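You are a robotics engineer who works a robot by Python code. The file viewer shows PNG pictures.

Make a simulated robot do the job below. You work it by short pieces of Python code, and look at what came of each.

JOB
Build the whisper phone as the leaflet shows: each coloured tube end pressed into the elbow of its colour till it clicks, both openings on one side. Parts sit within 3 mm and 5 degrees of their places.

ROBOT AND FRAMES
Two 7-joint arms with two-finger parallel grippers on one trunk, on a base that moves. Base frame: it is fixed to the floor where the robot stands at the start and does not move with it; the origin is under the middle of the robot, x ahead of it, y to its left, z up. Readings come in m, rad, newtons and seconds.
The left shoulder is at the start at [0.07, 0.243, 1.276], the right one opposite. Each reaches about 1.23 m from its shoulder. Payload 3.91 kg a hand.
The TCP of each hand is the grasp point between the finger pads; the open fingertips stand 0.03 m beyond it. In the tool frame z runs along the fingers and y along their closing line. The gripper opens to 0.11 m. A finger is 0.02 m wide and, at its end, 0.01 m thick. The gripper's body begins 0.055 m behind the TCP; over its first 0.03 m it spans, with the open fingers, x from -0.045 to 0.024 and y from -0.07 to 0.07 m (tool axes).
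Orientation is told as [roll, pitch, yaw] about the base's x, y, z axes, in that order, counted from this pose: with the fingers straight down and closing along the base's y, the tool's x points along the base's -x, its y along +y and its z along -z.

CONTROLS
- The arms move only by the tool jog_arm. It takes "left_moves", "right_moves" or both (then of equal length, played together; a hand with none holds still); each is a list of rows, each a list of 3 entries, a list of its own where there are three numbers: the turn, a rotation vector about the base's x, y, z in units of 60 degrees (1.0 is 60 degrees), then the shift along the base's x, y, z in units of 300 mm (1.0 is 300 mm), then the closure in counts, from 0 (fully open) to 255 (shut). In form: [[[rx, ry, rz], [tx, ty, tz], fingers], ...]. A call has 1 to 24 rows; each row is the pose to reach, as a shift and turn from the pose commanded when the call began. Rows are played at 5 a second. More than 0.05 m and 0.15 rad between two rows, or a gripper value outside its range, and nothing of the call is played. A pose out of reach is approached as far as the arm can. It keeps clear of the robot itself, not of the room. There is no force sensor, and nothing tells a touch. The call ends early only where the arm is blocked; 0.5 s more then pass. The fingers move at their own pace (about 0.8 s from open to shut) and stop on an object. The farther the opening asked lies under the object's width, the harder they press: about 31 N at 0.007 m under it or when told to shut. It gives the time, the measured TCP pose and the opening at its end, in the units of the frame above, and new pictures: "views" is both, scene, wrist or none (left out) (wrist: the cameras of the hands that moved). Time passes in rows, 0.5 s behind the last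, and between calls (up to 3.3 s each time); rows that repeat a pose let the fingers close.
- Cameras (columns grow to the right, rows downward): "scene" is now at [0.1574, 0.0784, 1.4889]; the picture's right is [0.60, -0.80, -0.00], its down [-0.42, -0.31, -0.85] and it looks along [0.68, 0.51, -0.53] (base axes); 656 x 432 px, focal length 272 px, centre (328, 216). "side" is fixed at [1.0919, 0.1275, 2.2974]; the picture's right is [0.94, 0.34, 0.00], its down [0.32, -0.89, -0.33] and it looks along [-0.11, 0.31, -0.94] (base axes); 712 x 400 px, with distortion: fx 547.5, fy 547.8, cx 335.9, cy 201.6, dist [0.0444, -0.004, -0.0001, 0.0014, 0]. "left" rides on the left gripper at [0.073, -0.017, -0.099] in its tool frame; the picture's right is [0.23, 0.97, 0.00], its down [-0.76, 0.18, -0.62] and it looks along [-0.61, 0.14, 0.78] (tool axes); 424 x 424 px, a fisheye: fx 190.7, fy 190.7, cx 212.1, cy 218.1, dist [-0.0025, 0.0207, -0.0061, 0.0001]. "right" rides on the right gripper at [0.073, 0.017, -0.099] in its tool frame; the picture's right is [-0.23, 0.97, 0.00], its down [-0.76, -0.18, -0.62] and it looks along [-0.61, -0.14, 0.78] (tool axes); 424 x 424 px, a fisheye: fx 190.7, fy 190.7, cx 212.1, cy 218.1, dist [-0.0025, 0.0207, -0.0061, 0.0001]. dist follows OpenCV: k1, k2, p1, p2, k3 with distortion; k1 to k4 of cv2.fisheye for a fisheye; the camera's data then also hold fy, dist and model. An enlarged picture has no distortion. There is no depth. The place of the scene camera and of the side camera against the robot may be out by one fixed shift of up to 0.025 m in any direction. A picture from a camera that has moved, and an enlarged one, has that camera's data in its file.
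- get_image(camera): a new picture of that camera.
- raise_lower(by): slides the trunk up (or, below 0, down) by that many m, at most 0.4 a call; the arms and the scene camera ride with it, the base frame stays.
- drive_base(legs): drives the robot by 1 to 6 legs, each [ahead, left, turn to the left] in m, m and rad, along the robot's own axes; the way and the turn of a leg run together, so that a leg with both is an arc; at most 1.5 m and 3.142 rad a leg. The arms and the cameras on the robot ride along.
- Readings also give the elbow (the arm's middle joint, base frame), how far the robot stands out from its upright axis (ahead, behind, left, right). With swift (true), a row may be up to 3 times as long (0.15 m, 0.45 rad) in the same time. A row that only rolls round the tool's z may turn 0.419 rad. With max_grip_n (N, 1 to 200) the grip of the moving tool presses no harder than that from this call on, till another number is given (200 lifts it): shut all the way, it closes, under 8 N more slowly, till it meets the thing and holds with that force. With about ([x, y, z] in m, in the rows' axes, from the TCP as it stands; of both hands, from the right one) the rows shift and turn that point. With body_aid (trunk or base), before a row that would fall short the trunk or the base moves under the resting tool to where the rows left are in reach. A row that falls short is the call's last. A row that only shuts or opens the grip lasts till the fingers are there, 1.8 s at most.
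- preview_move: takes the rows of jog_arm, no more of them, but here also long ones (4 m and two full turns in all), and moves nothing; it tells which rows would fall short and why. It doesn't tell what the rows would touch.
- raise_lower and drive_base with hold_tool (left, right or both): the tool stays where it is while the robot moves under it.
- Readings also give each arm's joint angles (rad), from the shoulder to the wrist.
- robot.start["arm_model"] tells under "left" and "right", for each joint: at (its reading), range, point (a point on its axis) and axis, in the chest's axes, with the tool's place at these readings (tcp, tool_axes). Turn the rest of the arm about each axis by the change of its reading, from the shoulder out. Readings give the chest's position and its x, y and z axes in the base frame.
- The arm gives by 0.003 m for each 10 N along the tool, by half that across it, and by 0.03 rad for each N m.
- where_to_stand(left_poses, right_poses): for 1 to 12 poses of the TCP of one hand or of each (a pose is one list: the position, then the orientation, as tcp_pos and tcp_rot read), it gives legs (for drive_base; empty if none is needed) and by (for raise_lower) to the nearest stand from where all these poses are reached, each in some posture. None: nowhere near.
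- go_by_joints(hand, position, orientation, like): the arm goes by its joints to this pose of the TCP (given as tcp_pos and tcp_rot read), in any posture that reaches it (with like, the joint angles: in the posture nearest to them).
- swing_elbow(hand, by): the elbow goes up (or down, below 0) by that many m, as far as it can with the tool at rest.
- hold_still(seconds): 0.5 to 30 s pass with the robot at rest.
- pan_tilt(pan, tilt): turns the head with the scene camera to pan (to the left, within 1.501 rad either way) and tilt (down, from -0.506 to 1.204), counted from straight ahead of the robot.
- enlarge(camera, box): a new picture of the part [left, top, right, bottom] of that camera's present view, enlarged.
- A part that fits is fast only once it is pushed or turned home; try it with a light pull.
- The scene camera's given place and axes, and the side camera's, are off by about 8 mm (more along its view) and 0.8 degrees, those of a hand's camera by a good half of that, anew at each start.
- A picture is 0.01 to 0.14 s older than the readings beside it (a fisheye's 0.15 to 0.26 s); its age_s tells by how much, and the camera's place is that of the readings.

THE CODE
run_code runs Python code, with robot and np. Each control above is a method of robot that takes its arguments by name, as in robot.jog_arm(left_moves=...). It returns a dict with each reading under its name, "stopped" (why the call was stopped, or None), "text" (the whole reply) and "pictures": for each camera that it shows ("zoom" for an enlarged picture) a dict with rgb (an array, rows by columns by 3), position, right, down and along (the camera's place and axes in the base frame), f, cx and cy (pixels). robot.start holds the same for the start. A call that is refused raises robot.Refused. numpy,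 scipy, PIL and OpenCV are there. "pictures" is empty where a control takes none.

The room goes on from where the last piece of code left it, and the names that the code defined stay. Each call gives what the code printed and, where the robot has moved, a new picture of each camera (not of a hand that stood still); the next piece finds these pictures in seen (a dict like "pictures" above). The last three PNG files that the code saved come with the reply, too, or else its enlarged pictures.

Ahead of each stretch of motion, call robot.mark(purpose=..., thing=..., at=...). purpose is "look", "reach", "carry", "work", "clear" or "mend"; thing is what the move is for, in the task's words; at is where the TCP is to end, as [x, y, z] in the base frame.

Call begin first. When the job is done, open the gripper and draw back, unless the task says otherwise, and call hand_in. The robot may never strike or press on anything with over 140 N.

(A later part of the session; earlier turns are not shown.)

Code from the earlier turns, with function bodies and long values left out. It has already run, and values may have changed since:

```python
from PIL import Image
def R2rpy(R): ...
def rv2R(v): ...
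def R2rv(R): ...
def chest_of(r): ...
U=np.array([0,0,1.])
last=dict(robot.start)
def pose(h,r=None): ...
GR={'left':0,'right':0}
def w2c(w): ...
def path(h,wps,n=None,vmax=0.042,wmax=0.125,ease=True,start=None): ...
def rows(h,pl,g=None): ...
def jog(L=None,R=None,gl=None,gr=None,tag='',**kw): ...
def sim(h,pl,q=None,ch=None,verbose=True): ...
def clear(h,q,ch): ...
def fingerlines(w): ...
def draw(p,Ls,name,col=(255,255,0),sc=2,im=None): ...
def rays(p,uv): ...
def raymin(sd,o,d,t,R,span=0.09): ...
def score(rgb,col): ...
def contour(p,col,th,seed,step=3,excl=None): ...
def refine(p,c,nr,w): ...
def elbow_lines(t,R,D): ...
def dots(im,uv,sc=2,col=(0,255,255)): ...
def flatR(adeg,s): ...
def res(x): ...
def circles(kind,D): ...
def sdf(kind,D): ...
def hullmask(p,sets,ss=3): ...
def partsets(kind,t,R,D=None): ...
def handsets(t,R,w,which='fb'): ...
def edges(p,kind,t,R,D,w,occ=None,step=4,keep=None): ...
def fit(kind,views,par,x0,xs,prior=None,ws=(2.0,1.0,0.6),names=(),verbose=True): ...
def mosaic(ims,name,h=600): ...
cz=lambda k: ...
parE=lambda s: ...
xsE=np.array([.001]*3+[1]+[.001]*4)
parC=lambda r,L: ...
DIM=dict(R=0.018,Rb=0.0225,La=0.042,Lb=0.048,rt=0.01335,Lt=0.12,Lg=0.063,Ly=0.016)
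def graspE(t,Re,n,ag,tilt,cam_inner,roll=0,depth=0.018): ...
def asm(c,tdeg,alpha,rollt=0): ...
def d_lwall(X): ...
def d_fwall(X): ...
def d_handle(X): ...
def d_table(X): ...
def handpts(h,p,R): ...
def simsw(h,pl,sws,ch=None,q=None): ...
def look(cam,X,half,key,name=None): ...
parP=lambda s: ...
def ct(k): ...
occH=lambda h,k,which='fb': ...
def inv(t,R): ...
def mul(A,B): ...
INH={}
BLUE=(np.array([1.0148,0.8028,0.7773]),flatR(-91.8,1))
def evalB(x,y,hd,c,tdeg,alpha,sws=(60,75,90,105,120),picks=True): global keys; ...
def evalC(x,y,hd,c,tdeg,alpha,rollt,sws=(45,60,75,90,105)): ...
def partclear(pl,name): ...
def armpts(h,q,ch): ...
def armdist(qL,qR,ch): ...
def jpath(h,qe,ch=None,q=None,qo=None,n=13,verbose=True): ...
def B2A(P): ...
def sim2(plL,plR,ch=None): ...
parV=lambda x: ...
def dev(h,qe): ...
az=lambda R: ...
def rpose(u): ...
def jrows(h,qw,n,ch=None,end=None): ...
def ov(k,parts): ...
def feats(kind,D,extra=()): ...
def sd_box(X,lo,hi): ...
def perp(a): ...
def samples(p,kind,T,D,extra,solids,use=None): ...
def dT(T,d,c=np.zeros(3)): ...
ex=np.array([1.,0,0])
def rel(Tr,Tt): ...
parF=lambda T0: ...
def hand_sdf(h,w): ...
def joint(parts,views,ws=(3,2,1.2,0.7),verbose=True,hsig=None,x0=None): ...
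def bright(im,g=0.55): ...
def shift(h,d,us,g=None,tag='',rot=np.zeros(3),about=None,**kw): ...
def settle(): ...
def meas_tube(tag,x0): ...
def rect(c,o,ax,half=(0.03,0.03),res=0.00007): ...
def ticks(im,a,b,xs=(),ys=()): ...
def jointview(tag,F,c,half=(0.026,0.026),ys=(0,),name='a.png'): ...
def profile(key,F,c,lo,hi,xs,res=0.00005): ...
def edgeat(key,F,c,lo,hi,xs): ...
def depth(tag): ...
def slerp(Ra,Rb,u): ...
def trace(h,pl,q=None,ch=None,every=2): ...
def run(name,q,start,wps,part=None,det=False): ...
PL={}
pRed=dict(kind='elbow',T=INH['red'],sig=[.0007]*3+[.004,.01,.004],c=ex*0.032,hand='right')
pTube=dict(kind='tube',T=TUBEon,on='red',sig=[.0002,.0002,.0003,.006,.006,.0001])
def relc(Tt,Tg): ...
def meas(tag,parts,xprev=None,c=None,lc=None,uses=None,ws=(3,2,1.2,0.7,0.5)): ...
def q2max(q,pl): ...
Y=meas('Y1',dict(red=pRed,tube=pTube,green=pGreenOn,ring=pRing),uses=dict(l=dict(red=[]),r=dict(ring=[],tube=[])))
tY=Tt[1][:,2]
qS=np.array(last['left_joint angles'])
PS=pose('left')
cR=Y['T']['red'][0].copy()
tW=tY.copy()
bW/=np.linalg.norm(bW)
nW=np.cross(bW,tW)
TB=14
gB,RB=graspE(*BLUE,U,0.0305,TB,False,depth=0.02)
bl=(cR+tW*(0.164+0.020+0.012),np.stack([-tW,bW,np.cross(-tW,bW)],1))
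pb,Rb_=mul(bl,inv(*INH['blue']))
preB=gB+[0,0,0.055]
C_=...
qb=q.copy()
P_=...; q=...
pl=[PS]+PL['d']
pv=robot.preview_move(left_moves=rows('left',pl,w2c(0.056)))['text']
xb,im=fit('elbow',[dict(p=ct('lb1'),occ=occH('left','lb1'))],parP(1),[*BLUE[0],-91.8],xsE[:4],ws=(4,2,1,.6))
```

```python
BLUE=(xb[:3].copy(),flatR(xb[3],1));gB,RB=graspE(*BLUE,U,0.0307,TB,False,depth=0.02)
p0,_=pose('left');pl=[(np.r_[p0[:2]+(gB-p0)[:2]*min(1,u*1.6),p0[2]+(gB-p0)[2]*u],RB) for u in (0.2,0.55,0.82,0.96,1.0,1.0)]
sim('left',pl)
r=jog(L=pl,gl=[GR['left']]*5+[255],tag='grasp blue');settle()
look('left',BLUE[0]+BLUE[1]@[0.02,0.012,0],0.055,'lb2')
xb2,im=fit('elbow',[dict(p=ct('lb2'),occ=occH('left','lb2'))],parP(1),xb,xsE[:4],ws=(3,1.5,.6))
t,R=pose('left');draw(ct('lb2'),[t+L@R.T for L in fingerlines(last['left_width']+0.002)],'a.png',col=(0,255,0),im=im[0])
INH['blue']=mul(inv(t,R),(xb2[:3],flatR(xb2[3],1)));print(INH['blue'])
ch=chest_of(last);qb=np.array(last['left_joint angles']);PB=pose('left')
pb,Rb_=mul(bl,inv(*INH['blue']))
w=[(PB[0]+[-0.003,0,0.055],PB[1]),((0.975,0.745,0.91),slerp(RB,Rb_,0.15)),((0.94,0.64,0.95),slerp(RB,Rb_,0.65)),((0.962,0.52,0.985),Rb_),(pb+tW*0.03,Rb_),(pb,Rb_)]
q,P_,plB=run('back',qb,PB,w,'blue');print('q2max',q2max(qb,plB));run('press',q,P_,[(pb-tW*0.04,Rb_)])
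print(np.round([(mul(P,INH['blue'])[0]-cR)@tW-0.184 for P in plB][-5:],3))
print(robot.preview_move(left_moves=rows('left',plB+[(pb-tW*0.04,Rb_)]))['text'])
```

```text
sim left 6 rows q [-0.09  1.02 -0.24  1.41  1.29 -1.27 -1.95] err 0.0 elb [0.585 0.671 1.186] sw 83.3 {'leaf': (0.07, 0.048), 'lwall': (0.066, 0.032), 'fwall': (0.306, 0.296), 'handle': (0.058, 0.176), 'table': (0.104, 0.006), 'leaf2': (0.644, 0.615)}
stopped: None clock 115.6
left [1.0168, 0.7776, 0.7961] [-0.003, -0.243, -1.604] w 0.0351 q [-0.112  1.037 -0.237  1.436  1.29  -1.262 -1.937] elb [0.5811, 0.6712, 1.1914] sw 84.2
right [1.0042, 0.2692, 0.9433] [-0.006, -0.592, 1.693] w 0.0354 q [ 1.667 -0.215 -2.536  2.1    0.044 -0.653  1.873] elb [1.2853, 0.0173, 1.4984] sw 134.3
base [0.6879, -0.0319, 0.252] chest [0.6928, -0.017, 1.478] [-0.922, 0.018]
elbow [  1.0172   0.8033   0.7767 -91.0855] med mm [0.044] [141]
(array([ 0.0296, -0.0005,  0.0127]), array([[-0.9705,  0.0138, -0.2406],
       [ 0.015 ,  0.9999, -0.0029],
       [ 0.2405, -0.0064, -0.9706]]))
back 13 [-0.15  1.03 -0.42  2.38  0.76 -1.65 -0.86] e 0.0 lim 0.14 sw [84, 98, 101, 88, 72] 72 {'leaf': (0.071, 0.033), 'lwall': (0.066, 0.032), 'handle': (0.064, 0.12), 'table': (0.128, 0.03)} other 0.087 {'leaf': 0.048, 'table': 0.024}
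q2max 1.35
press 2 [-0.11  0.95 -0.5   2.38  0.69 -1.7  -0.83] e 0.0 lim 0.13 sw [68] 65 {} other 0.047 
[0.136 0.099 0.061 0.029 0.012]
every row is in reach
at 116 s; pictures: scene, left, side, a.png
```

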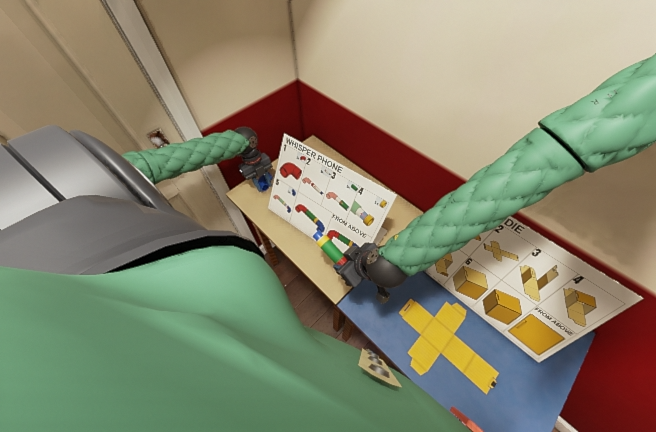

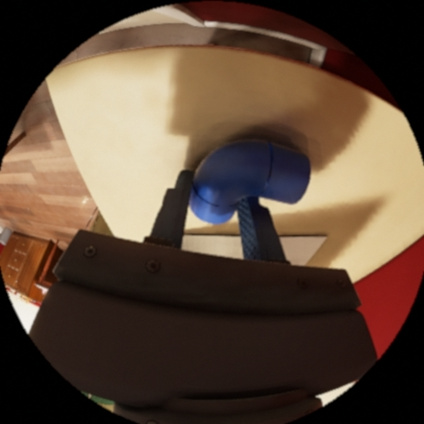

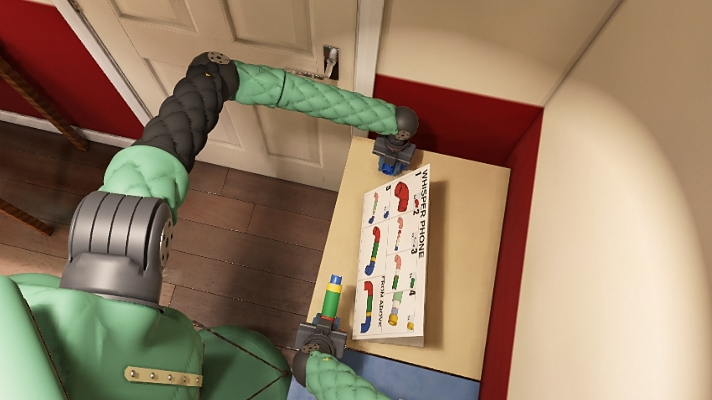

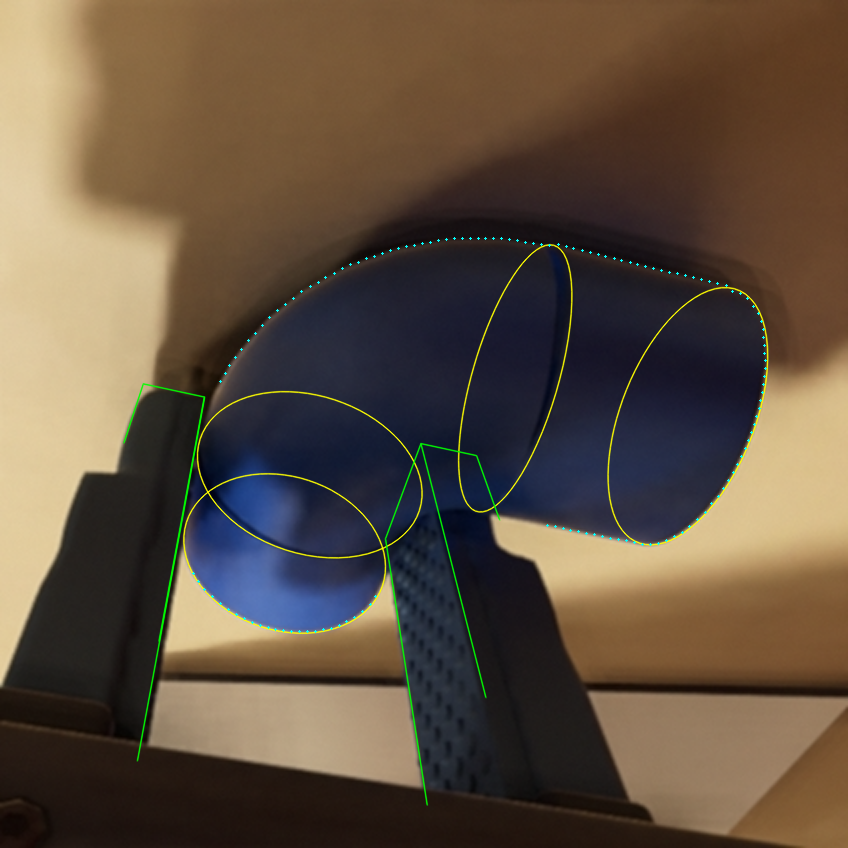

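```python
plB=path('left',w,vmax=0.036,wmax=0.11);sim('left',plB)
robot.mark(purpose='carry',thing='blue elbow',at=(pb-tW*0.032).tolist())
r=jog(L=plB,tag='blue carry');settle()
DIM['Lg']=0.062;DIM['Ly']=0.017
pRed['T']=Y['In']['red'];pTube['T']=Y['In']['tube']
pGreenOn=dict(kind='green',T=(np.array([0,0.0004,0.0198]),np.eye(3)),on='tube',sig=[.0004,.0004,.0007,.004,.004,.0001])
pRingOn=dict(kind='ring',T=(np.array([0,0.0004,0.0819]),np.eye(3)),on='tube',sig=[.0004,.0004,.0007,.008,.008,.0001])
pBlue=dict(kind='elbow',T=INH['blue'],sig=[.0007]*3+[.006,.006,.01],c=ex*0.032,hand='left')
def relb(B):
    Tt,Tb,Tr=B['T']['tube'],B['T']['blue'],B['T']['red'];p=Tt[1].T@(Tb[0]+Tb[1][:,0]*0.042-Tt[0]);a=-Tt[1].T@Tb[1][:,0];o=Tr[1].T@Tb[1][:,1]
    return 'gap %.2f  b %.2f  z(-n) %.2f mm; tilt b %.2f z %.2f; roll %.2f deg'%((p[2]-0.12)*1e3,p[0]*1e3,p[1]*1e3,np.degrees(a[0]),np.degrees(a[1]),np.degrees(np.arctan2(o[2],o[1])))
PB5=dict(red=pRed,tube=pTube,green=pGreenOn,ring=pRingOn,blue=pBlue)
xF=Y['x'].copy();xF[-6:]*=0.5
B=meas('B1',PB5,c=cR+tW*0.13,lc=cR+tW*0.165+bW*0.01,uses=dict(l=dict(red=[]),r=dict(tube=[],blue=[])));print(relb(B))
```

```text
sim left 15 rows q [-0.15  1.03 -0.41  2.38  0.76 -1.65 -0.86] err 0.0 elb [0.566 0.664 1.183] sw 71.1 {'leaf': (0.071, 0.034), 'lwall': (0.065, 0.032), 'fwall': (0.303, 0.294), 'handle': (0.063, 0.121), 'table': (0.125, 0.026), 'leaf2': (0.393, 0.353)}
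stopped: None clock 119.6
left [0.9896, 0.41, 0.9889] [-0.004, 0.053, -1.471] w 0.0351 q [-0.178  1.014 -0.377  2.398  0.749 -1.672 -0.867] elb [0.5593, 0.657, 1.1795] sw 70.1
right [1.0042, 0.2693, 0.9433] [-0.006, -0.592, 1.693] w 0.0354 q [ 1.67  -0.218 -2.534  2.1    0.047 -0.651  1.874] elb [1.2892, 0.0185, 1.502] sw 134.3
base [0.6879, -0.0319, 0.252] chest [0.6929, -0.0201, 1.4762] [-0.922, 0.018]
lB1 tube {-1: (19, 0.07), 1: (19, 0.5), 3: (30, 0.12)}
lB1 ring {-1: (8, 0.05), 0: (7, 0.09), 1: (31, 0.78)}
lB1 blue {-1: (72, 0.3), 0: (24, 0.09), 1: (7, 0.24)}
rB1 red {-1: (75, 0.32), 0: (23, 0.07), 1: (27, 0.1)}
rB1 green {-1: (26, 0.17), 1: (22, 0.06)}
rB1 ring {-1: (5, 0.07), 0: (8, 0.25), 1: (11, 0.15)}
sB1 tube {-1: (14, 0.1), 3: (25, 0.04)}
sB1 green {-1: (54, 0.02), 1: (22, 0.05)}
sB1 ring {-1: (16, 0.07), 0: (24, 0.13), 1: (33, 0.48)}
sB1 blue {1: (2, 0.09)}
cB1 red {0: (15, 0.06)}
cB1 tube {-1: (18, 0.16), 1: (23, 0.15), 3: (23, 0.08)}
cB1 green {-1: (57, 0.07), 0: (16, 0.51), 1: (22, 0.07)}
cB1 ring {-1: (16, 0.15), 0: (22, 0.13), 1: (23, 0.6)}
cB1 blue {0: (34, 0.2)}
  d red [-0.04 -0.05 -0.06] [-0.03  0.33 -0.02]
  d tube [-0.04  0.06 -0.36] [0.09 0.05 0.  ]
  d green [-0.12  0.54  0.29] [-0.1  0.   0. ]
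  d ring [ 0.02  0.52 -0.21] [-0.06  0.19  0.  ]
  d blue [ 0.23  0.01 -0.05] [-0.1   0.06  0.25]
  d lB1 [-0.05  0.05 -0.11] [0.07 0.03 0.01]
  d rB1 [-0.02 -0.04  0.06] [ 0.06 -0.01  0.01]
  d sB1 [ 0.19 -0.46 -0.43] [0.03 0.01 0.09]
  d cB1 [ 0.99 -1.27  3.91] [-0.    0.04 -0.08]
  d right hand [0.1  0.01 1.18] [-0.    0.02 -0.01]
gap 15.73  b 1.27  z(-n) -1.68 mm; tilt b -0.25 z 0.46; roll 0.04 deg
at 120 s; pictures: scene, left, side, a.png, b.png
```

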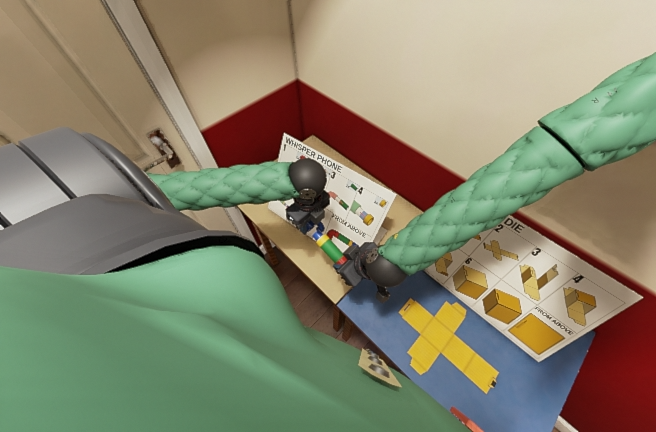

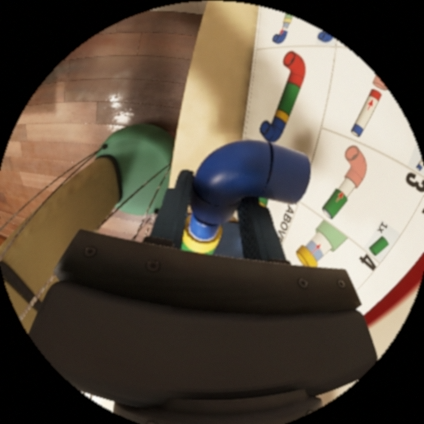

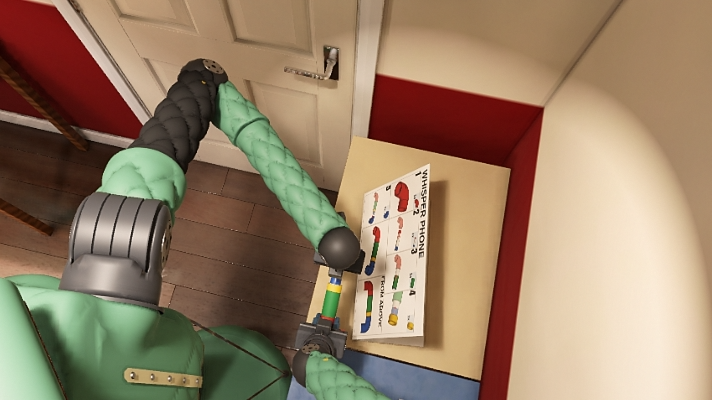

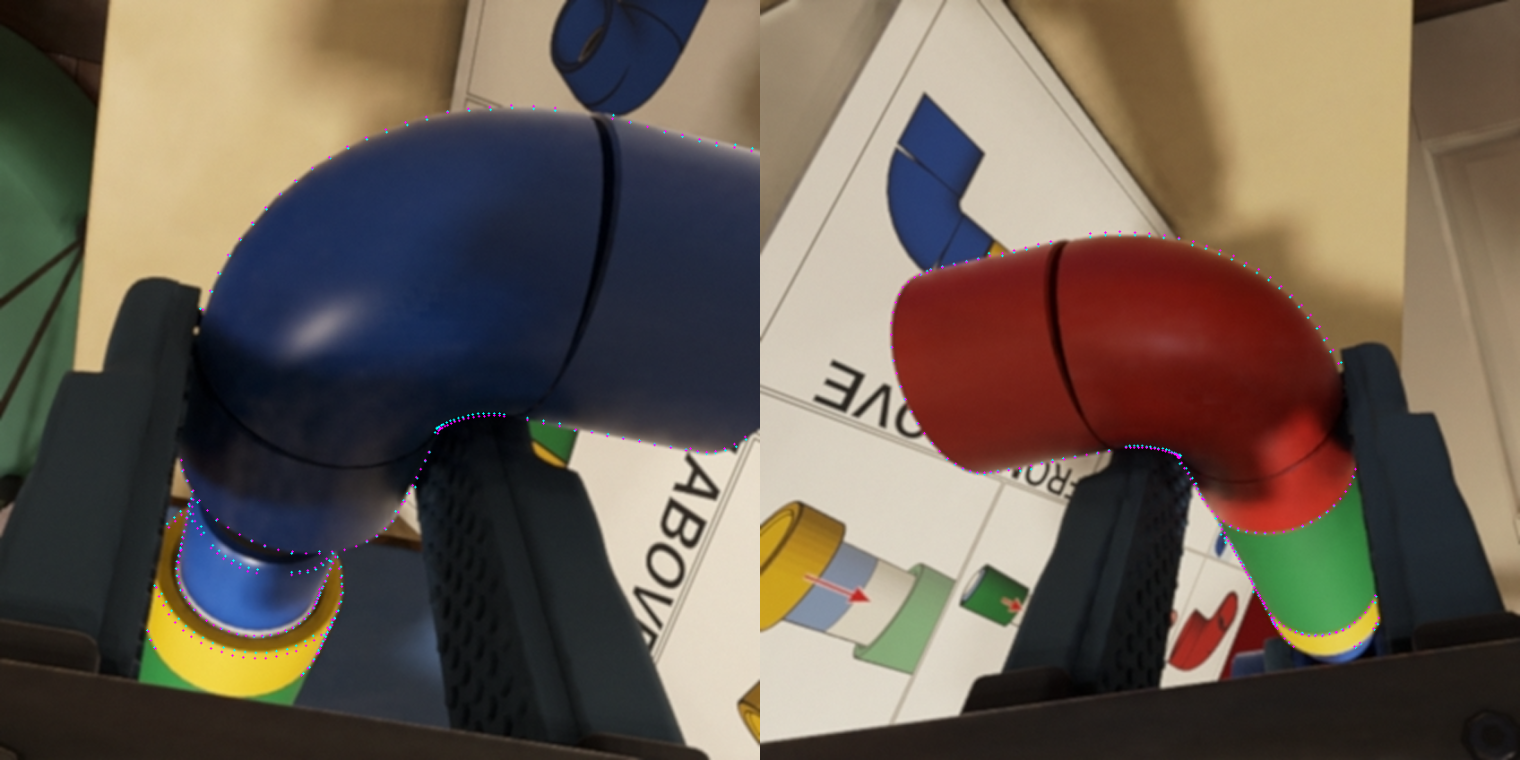

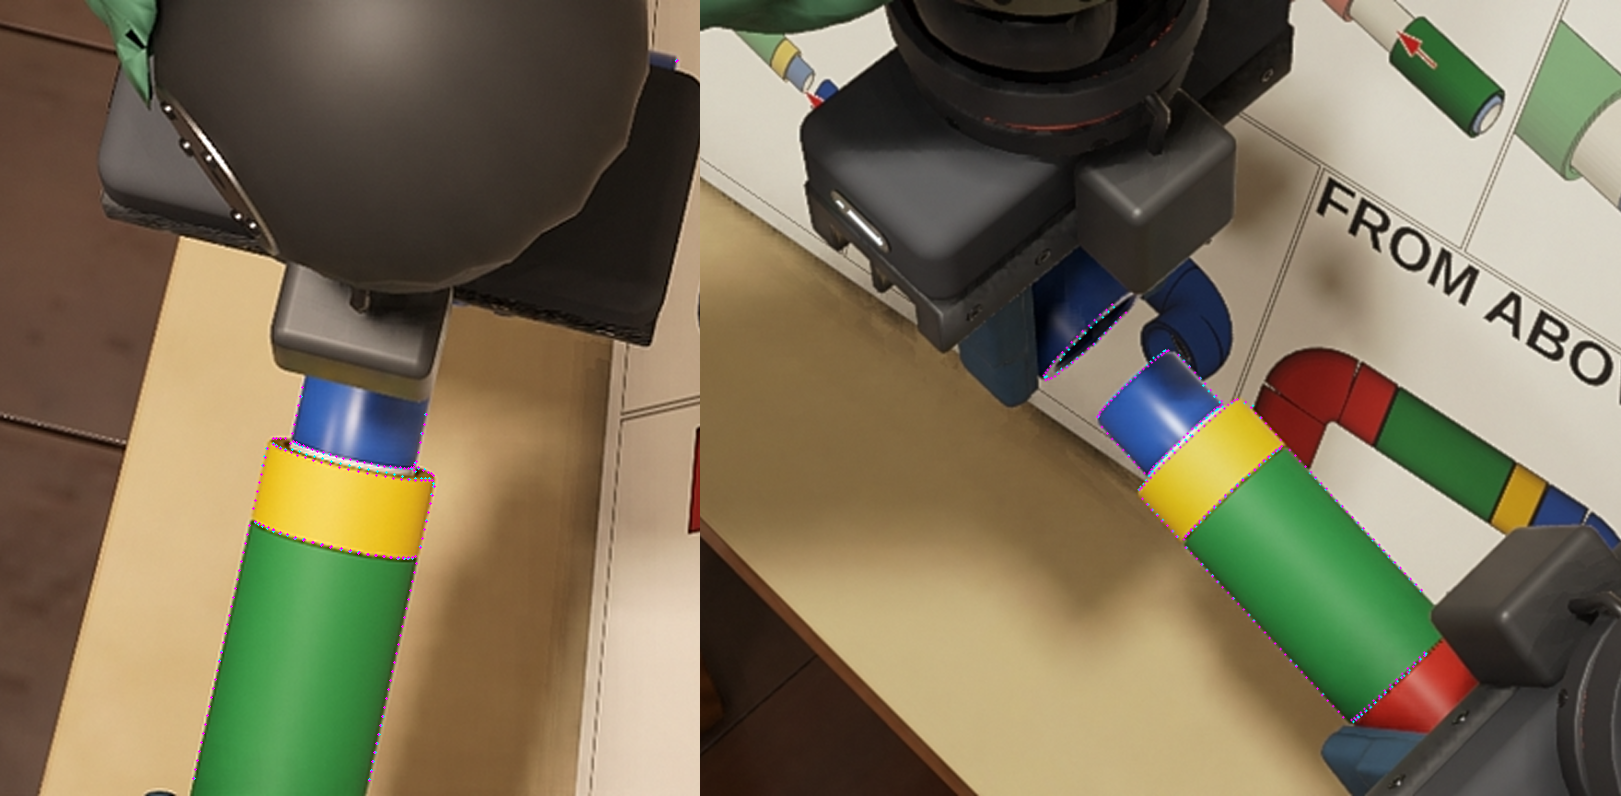

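```python
def approach(B,gap):
    Tt,Tb=B['T']['tube'],B['T']['blue'];t_=Tt[1][:,2];m=Tb[0]+Tb[1][:,0]*0.042
    return Tt[0]+t_*(0.12+gap)-m,np.cross(-Tb[1][:,0],t_),m,t_
d,rot,m,tB5=approach(B,0.003);print(d,np.degrees(rot))
robot.mark(purpose='work',thing='blue elbow onto tube',at=(pose('left')[0]+d-tB5*0.023).tolist())
shift('left',d,[0.35,0.75,0.95,1.0],tag='blue near',rot=rot*0.7,about=m);settle()
B=meas('B2',PB5,xprev=B['x'],c=cR+tW*0.13,lc=cR+tW*0.155+bW*0.01,uses=dict(l=dict(red=[],ring=['s'],tube=['s',3]),r=dict(tube=[],blue=[])));print(relb(B))
Tt=B['T']['tube'];tB5=Tt[1][:,2];tip=Tt[0]+tB5*0.12
im,w_,a,b=rect(B['C']['cB2'],tip,tB5,(0.03,0.026));print(B['T']['red'][1].T@w_);Image.fromarray(ticks(bright(im,0.7),a,b,(-0.018,-0.01335,0,0.01335,0.018),(0,))).save('c.png')
```

```text
[ 0.0001 -0.0117 -0.0054] [ 0.4477  0.1258 -0.2343]
stopped: None clock 121.1
left [0.9882, 0.3981, 0.985] [-0.002, 0.057, -1.468] w 0.0351 q [-0.171  0.993 -0.407  2.403  0.714 -1.681 -0.855] elb [0.5602, 0.6512, 1.1643] sw 68.6
right [1.0041, 0.2692, 0.9433] [-0.006, -0.592, 1.693] w 0.0354 q [ 1.67  -0.218 -2.534  2.1    0.047 -0.651  1.874] elb [1.2862, 0.0211, 1.4998] sw 134.3
base [0.6879, -0.0319, 0.252] chest [0.6927, -0.0201, 1.4761] [-0.922, 0.018]
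lB2 tube {-1: (10, 0.04), 3: (29, 0.07)}
lB2 green {-1: (15, 0.68), 1: (1, 0.59)}
lB2 ring {-1: (16, 0.04)}
lB2 blue {-1: (74, 0.31), 0: (23, 0.08), 1: (13, 0.17)}
rB2 red {-1: (75, 0.32), 0: (23, 0.1), 1: (27, 0.09)}
rB2 green {-1: (27, 0.17), 1: (22, 0.04)}
rB2 ring {-1: (5, 0.09), 0: (9, 0.24), 1: (10, 0.14)}
sB2 green {-1: (54, 0.03), 1: (22, 0.04)}
sB2 ring {-1: (16, 0.07), 0: (24, 0.09), 1: (29, 0.19)}
sB2 blue {-1: (1, 0.69), 1: (4, 0.17)}
cB2 red {0: (15, 0.11)}
cB2 tube {-1: (17, 0.13), 1: (17, 0.22), 3: (23, 0.06)}
cB2 green {-1: (57, 0.08), 0: (16, 0.48), 1: (22, 0.11)}
cB2 ring {-1: (16, 0.17), 0: (23, 0.09), 1: (23, 0.52)}
cB2 blue {0: (23, 0.37)}
  d red [ 0.07 -0.04 -0.16] [-0.01  0.21  0.01]
  d tube [-0.03  0.08 -0.35] [-0.03  0.1   0.  ]
  d green [-0.21  0.26  0.26] [-0.01 -0.05 -0.  ]
  d ring [-0.15  0.1  -0.26] [0.11 0.13 0.  ]
  d blue [ 0.23  0.1  -0.1 ] [-0.09  0.05  0.22]
  d lB2 [-0.1  -0.02  0.02] [ 0.05  0.06 -0.04]
  d rB2 [-0.01  0.01  0.04] [ 0.01 -0.   -0.  ]
  d sB2 [ 0.38 -1.22 -1.48] [0.05 0.02 0.11]
  d cB2 [ 0.94 -2.56  1.76] [ 0.04  0.02 -0.06]
  d right hand [-1.55 -0.2  -0.49] [ 0.   -0.03  0.  ]
gap 2.58  b -1.08  z(-n) 0.95 mm; tilt b -0.50 z -0.00; roll -0.06 deg
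[-0.0041  0.9516 -0.3073]
at 122 s; pictures: scene, left, side, a.png, b.png, c.png
```

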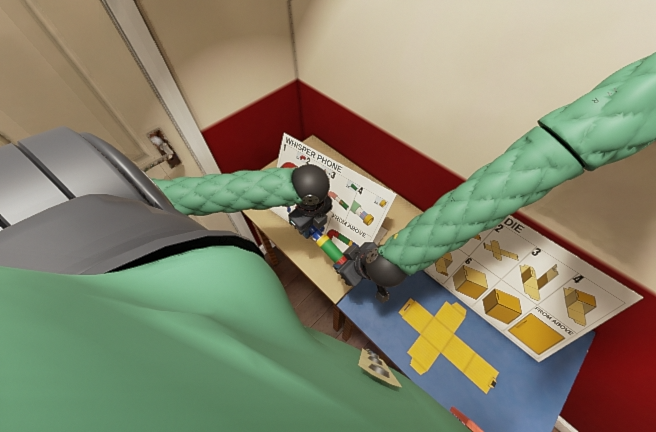

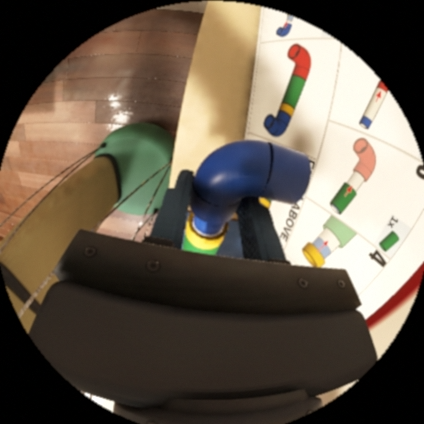

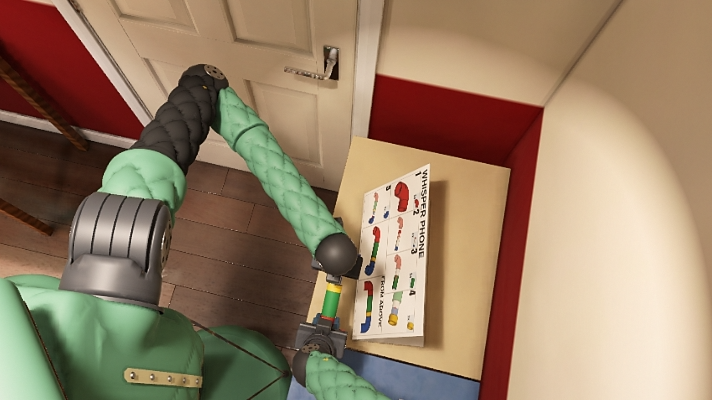

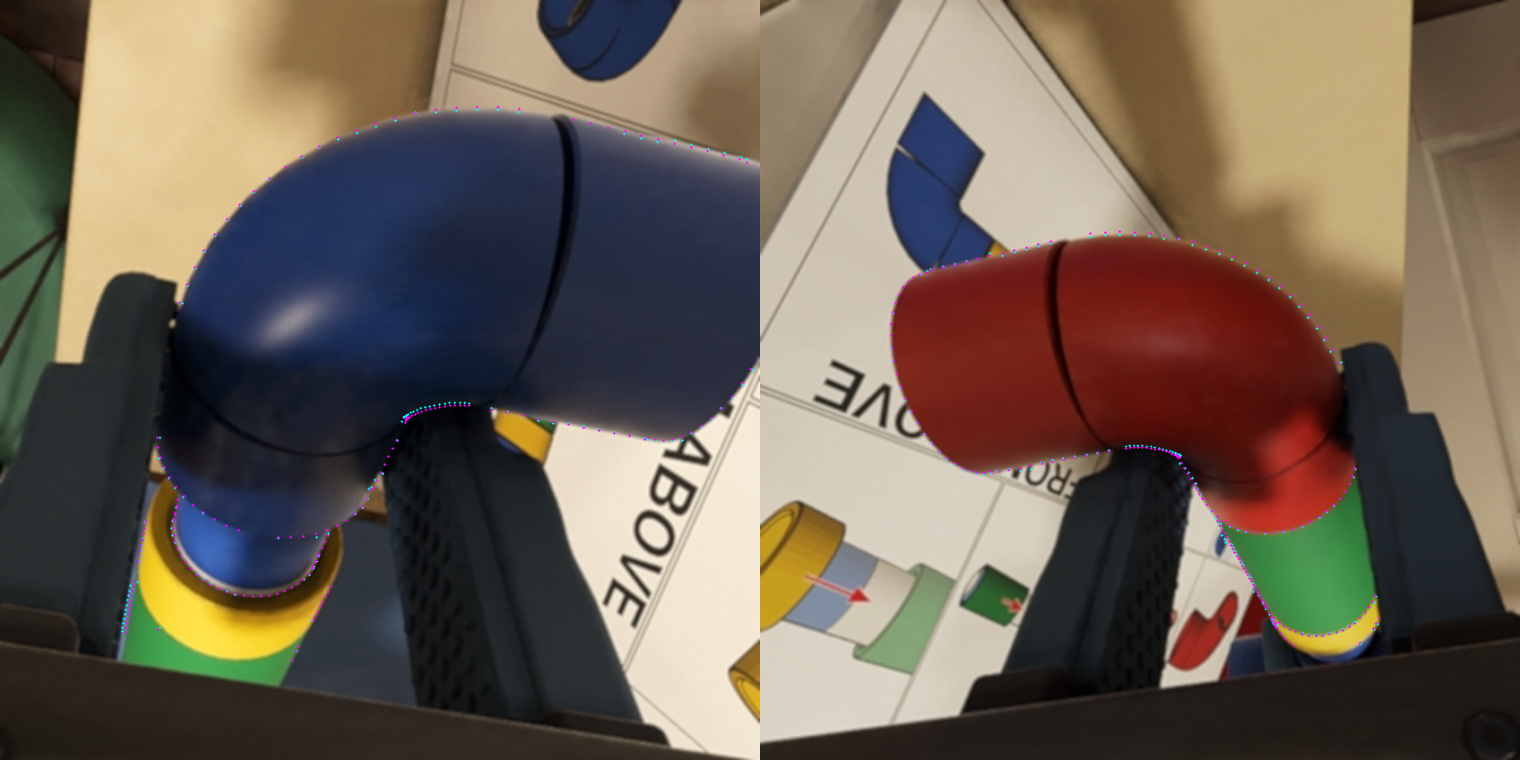

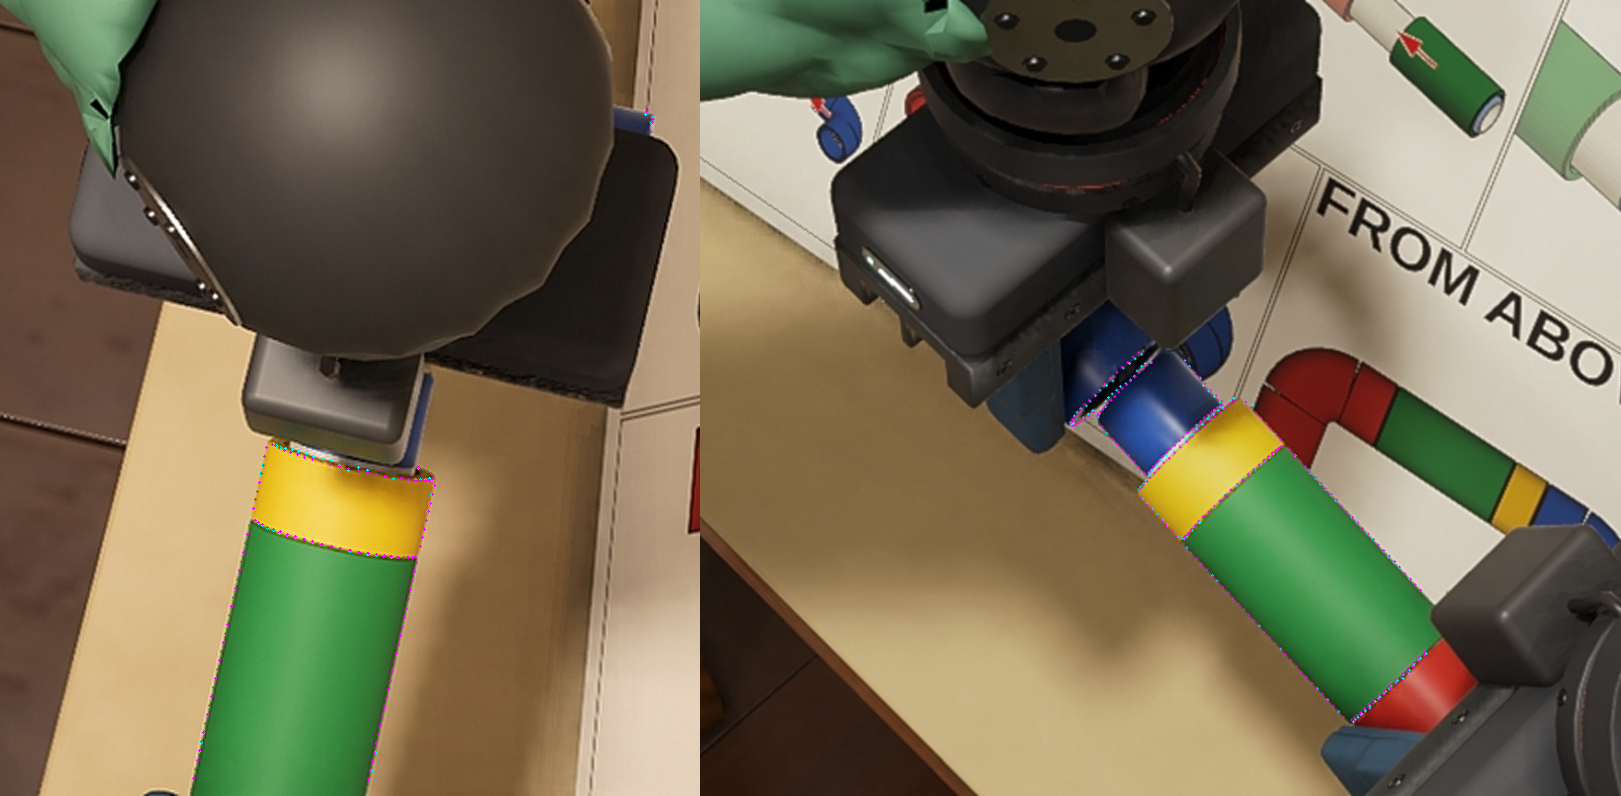

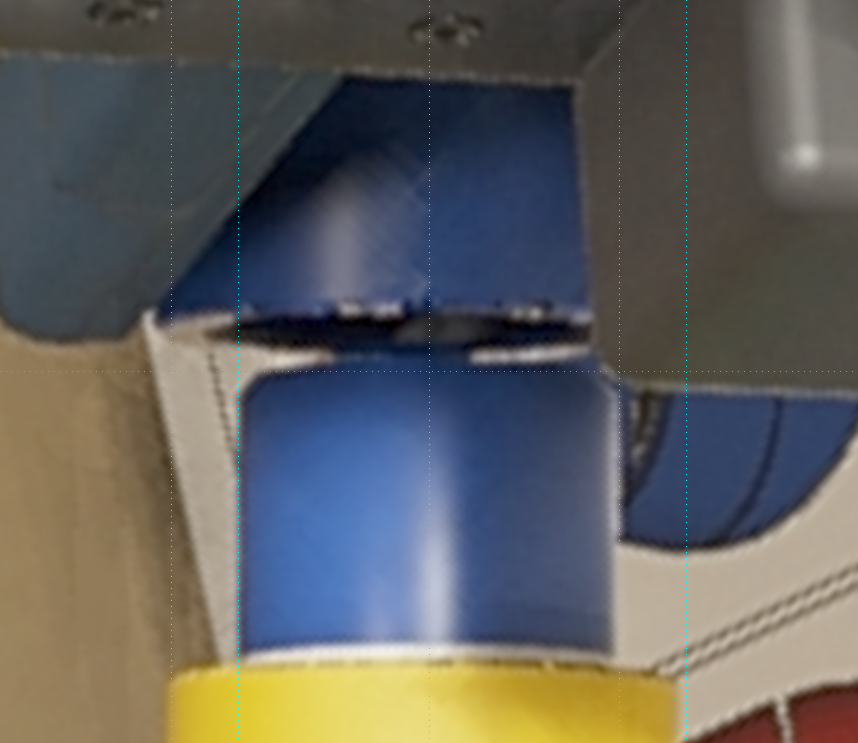

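```python
print(tB5, tW, bW, nW)
print(pose('left'), pose('right'))
print(B.keys())
```

```text
[-0.1076  0.9487  0.2972] [-0.1086  0.9502  0.2922] [0.9936 0.113  0.0018] [ 0.0313 -0.2906  0.9563]
(array([0.9883, 0.3983, 0.9851]), array([[-0.1024,  0.9947, -0.0079],
       [ 0.993 ,  0.1027,  0.0575],
       [ 0.058 , -0.002 , -0.9983]])) (array([1.0042, 0.2692, 0.9433]), array([[ 0.1012, -0.9929, -0.0621],
       [-0.8236, -0.1186,  0.5546],
       [-0.558 , -0.005 , -0.8298]]))
dict_keys(['T', 'C', 'H', 'In', 'ims', 'x', 'cost'])
at 122 s; pictures: none, as the robot has not moved
```

```python
print(relb(B))
d0,rot,m,t_=approach(B,0.0)
lat=d0-t_*(d0@t_); gap=-(d0@t_)
print('lat',lat*1e3,'gap',gap*1e3,'rot deg',np.degrees(rot), 'b,n',lat@bW*1e3,lat@nW*1e3)
p0,R0=pose('left'); PL0=(p0.copy(),R0.copy()); PR0=tuple(a.copy() for a in pose('right'))
lat_=lat*0.9; rot_=rot*0.6
pl=[]
for a,u in [(0.0003,0.7),(0.0015,1),(0.004,1),(0.007,1),(0.010,1),(0.013,1)]:
    Rq=rv2R(rot_*u); pl.append((m+Rq@(p0-m)+lat_*u-t_*a,Rq@R0))
print(sim('left',pl))
robot.mark(purpose='work',thing='blue elbow onto the blue tube end',at=(pl[-1][0]-t_*0.01).tolist())
r=jog(L=pl,gl=255,tag='press blue 1')
print('left moved',(pose('left')[0]-PL0[0])@t_*1e3,'right moved',(pose('right')[0]-PR0[0])*1e3)
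```

```text
gap 2.58  b -1.08  z(-n) 0.95 mm; tilt b -0.50 z -0.00; roll -0.06 deg
lat [ 1.1027 -0.161   0.913 ] gap 2.581182906309491 rot deg [-0.0188  0.1479 -0.4791] b,n 1.079090723093228 0.9544269365150376
sim left 6 rows q [-0.14  0.97 -0.43  2.39  0.71 -1.7  -0.86] err 0.0 elb [0.57  0.643 1.155] sw 66.6 {'leaf': (0.17, 0.1), 'lwall': (0.148, 0.442), 'fwall': (0.381, 0.371), 'handle': (0.169, 0.399), 'table': (0.293, 0.192), 'leaf2': (0.378, 0.336)}
[-0.1434  0.9655 -0.4322  2.3862  0.709  -1.6994 -0.8618]
Traceback (most recent call last):
  File "code91", line 12, in <module>
    r=jog(L=pl,gl=255,tag='press blue 1')
  File "code13", line 47, in jog
    r=robot.jog_arm(**a,**kw)
Refused: row 1 steps farther than a row can; nothing moved
at 122 s; pictures: scene, side
```

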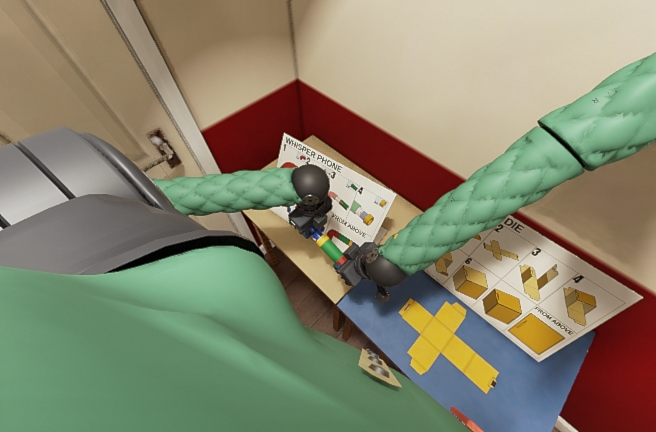

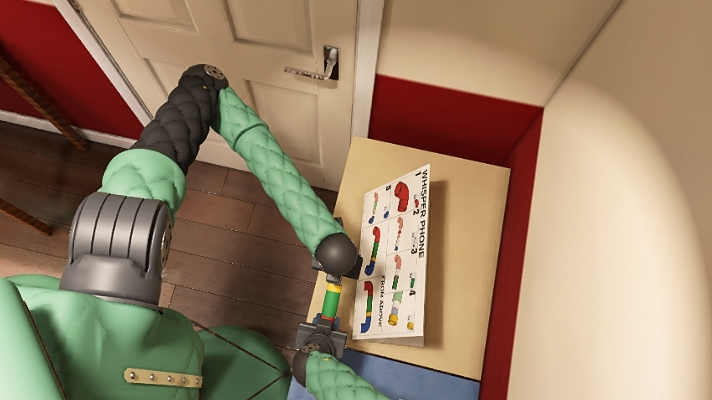

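```python
import types
R0=np.diag([-1.,1.,-1.])
print(pose('left')[1]-PL0[1], pose('right')[1]-PR0[1]); print(PL0, PR0)
```

```text
[[0. 0. 0.]
 [0. 0. 0.]
 [0. 0. 0.]] [[ 1.0732 -0.7902  0.0561]
 [-0.5894 -0.9268  0.0143]
 [-0.544  -0.5579  0.0033]]
(array([0.9883, 0.3983, 0.9851]), array([[-0.1024,  0.9947, -0.0079],
       [ 0.993 ,  0.1027,  0.0575],
       [ 0.058 , -0.002 , -0.9983]])) (array([1.0042, 0.2692, 0.9433]), array([[-0.9721, -0.2027, -0.1182],
       [-0.2343,  0.8082,  0.5403],
       [-0.014 ,  0.5529, -0.8331]]))
at 122 s; pictures: none, as the robot has not moved
```

```python
PR0=tuple(x_.copy() for x_ in pose('right')); print(PR0[1])
assert abs(PR0[1][0,0]-0.1012)<1e-3
pL_,RL_=pose('left')
pl=[]
for a_,u_ in [(0.0003,0.7),(0.0015,1),(0.004,1),(0.007,1),(0.010,1),(0.013,1)]:
    Rq=rv2R(rot_*u_); pl.append((m+Rq@(pL_-m)+lat_*u_-t_*a_,Rq@RL_))
rw=rows('left',pl,255); print(np.round([r_[0]+r_[1] for r_ in rw],4))
assert np.abs([r_[0]+r_[1] for r_ in rw]).max()<0.05
robot.mark(purpose='work',thing='blue elbow onto the blue tube end',at=(pl[-1][0]-t_*0.01).tolist())
r=jog(L=pl,gl=255,tag='press blue 1')
def prog():
    dl=pose('left')[0]-PL0[0]; dr=pose('right')[0]-PR0[0]
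    print('left along %.2f b %.2f n %.2f | right along %.2f b %.2f n %.2f | closed up %.2f'%(-dl@t_*1e3,dl@bW*1e3,dl@nW*1e3,-dr@t_*1e3,dr@bW*1e3,dr@nW*1e3,-(dl-dr)@t_*1e3), 'rot L',np.degrees(R2rv(pose('left')[1]@PL0[1].T)),'rot R',np.degrees(R2rv(pose('right')[1]@PR0[1].T)))
prog()
```

```text
[[ 0.1012 -0.9929 -0.0621]
 [-0.8236 -0.1186  0.5546]
 [-0.558  -0.005  -0.8298]]
[[-0.0001  0.001  -0.0034  0.0026 -0.0013  0.0016]
 [-0.0002  0.0015 -0.0048  0.0041 -0.0052  0.0013]
 [-0.0002  0.0015 -0.0048  0.005  -0.0131 -0.0012]
 [-0.0002  0.0015 -0.0048  0.0061 -0.0226 -0.0042]
 [-0.0002  0.0015 -0.0048  0.0072 -0.0321 -0.0072]
 [-0.0002  0.0015 -0.0048  0.0083 -0.0416 -0.0101]]
stopped: None clock 123.1
left [0.99, 0.3838, 0.9802] [0.0, 0.058, -1.468] w 0.0351 q [-0.154  0.967 -0.436  2.407  0.689 -1.702 -0.843] elb [0.5679, 0.643, 1.1573] sw 66.5
right [1.0042, 0.2691, 0.9434] [-0.004, -0.594, 1.693] w 0.0354 q [ 1.67  -0.216 -2.534  2.1    0.047 -0.651  1.874] elb [1.2859, 0.0191, 1.4986] sw 134.3
base [0.6879, -0.0319, 0.252] chest [0.6929, -0.0203, 1.4761] [-0.922, 0.018]
left along 15.40 b 0.04 n -0.42 | right along 0.07 b -0.01 n 0.12 | closed up 15.33 rot L [ 0.0117 -0.1138 -0.0066] rot R [0.1022 0.1083 0.064 ]
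at 123 s; pictures: scene, left, side
```

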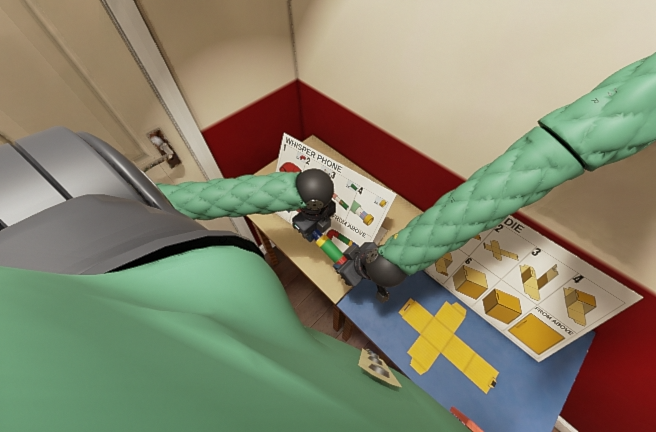

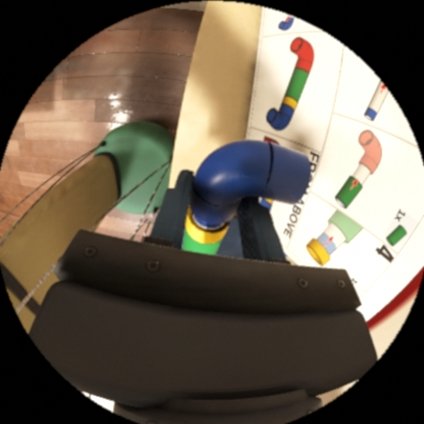

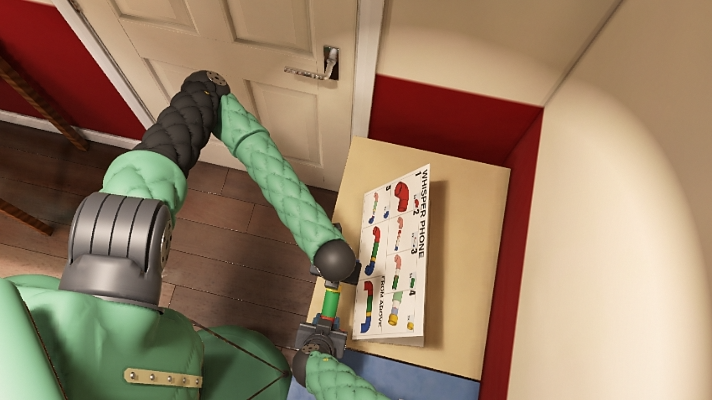

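```python
B3=meas('B3',PB5,xprev=B['x'],c=cR+tW*0.13,lc=cR+tW*0.145+bW*0.01,uses=dict(l=dict(red=[],ring=['s'],tube=[]),r=dict(tube=[],blue=[])))
print(relb(B3))
for k in B3['In']: print(k, np.round(B3['In'][k][0]*1e3,2), np.round(B['In'][k][0]*1e3,2))
jointview('B3j',B3,cR+tW*0.14,half=(0.026,0.026),name='c.png')
```

```text
lB3 green {-1: (11, 0.05), 1: (9, 0.03)}
lB3 ring {-1: (8, 0.09)}
lB3 blue {-1: (74, 0.28), 0: (23, 0.05), 1: (16, 0.22)}
rB3 red {-1: (75, 0.31), 0: (23, 0.11), 1: (27, 0.06)}
rB3 green {-1: (27, 0.14), 1: (21, 0.1)}
rB3 ring {-1: (5, 0.03), 0: (11, 0.19), 1: (10, 0.2)}
sB3 green {-1: (55, 0.03), 1: (22, 0.08)}
sB3 ring {-1: (9, 0.1), 0: (24, 0.1), 1: (6, 0.14)}
sB3 blue {-1: (1, 0.68), 1: (8, 0.21)}
cB3 red {0: (15, 0.1)}
cB3 tube {-1: (5, 0.05), 3: (22, 0.12)}
cB3 green {-1: (57, 0.06), 0: (16, 0.49), 1: (23, 0.08)}
cB3 ring {-1: (16, 0.26), 0: (23, 0.11), 1: (23, 0.55)}
cB3 blue {0: (20, 0.24)}
  d red [-0.01 -0.03 -0.16] [-0.    0.33 -0.13]
  d tube [-0.05  0.11 -0.51] [-0.01 -0.37  0.  ]
  d green [-0.09  0.26  0.59] [ 0.01 -0.04 -0.  ]
  d ring [-0.13  0.11  0.1 ] [ 0.25 -0.14  0.  ]
  d blue [-0.06  0.01  0.04] [ 0.   -0.09  0.32]
  d lB3 [-0.06 -0.08  0.04] [ 0.07  0.01 -0.04]
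  d rB3 [-0.02 -0.03  0.  ] [-0.01 -0.01  0.01]
  d sB3 [ 0.2  -0.38 -2.37] [0.01 0.02 0.15]
  d cB3 [ 2.03 -1.29  0.62] [ 0.03  0.03 -0.09]
  d right hand [ 0.34 -0.26 -0.77] [-0.03 -0.09 -0.12]
gap -10.39  b 0.38  z(-n) 1.51 mm; tilt b 0.15 z 0.44; roll -0.37 deg
red [29.95  0.17 10.02] [29.85  0.25  9.98]
tube [21.67 -0.09  0.17] [21.83 -0.06  0.13]
green [-0.09  0.66 20.39] [-0.21  0.66 20.06]
ring [-0.13  0.51 82.  ] [-0.15  0.5  81.64]
blue [29.61 -0.62 12.66] [29.35 -0.47 12.78]
at 123 s; pictures: a.png, b.png, c.png
```

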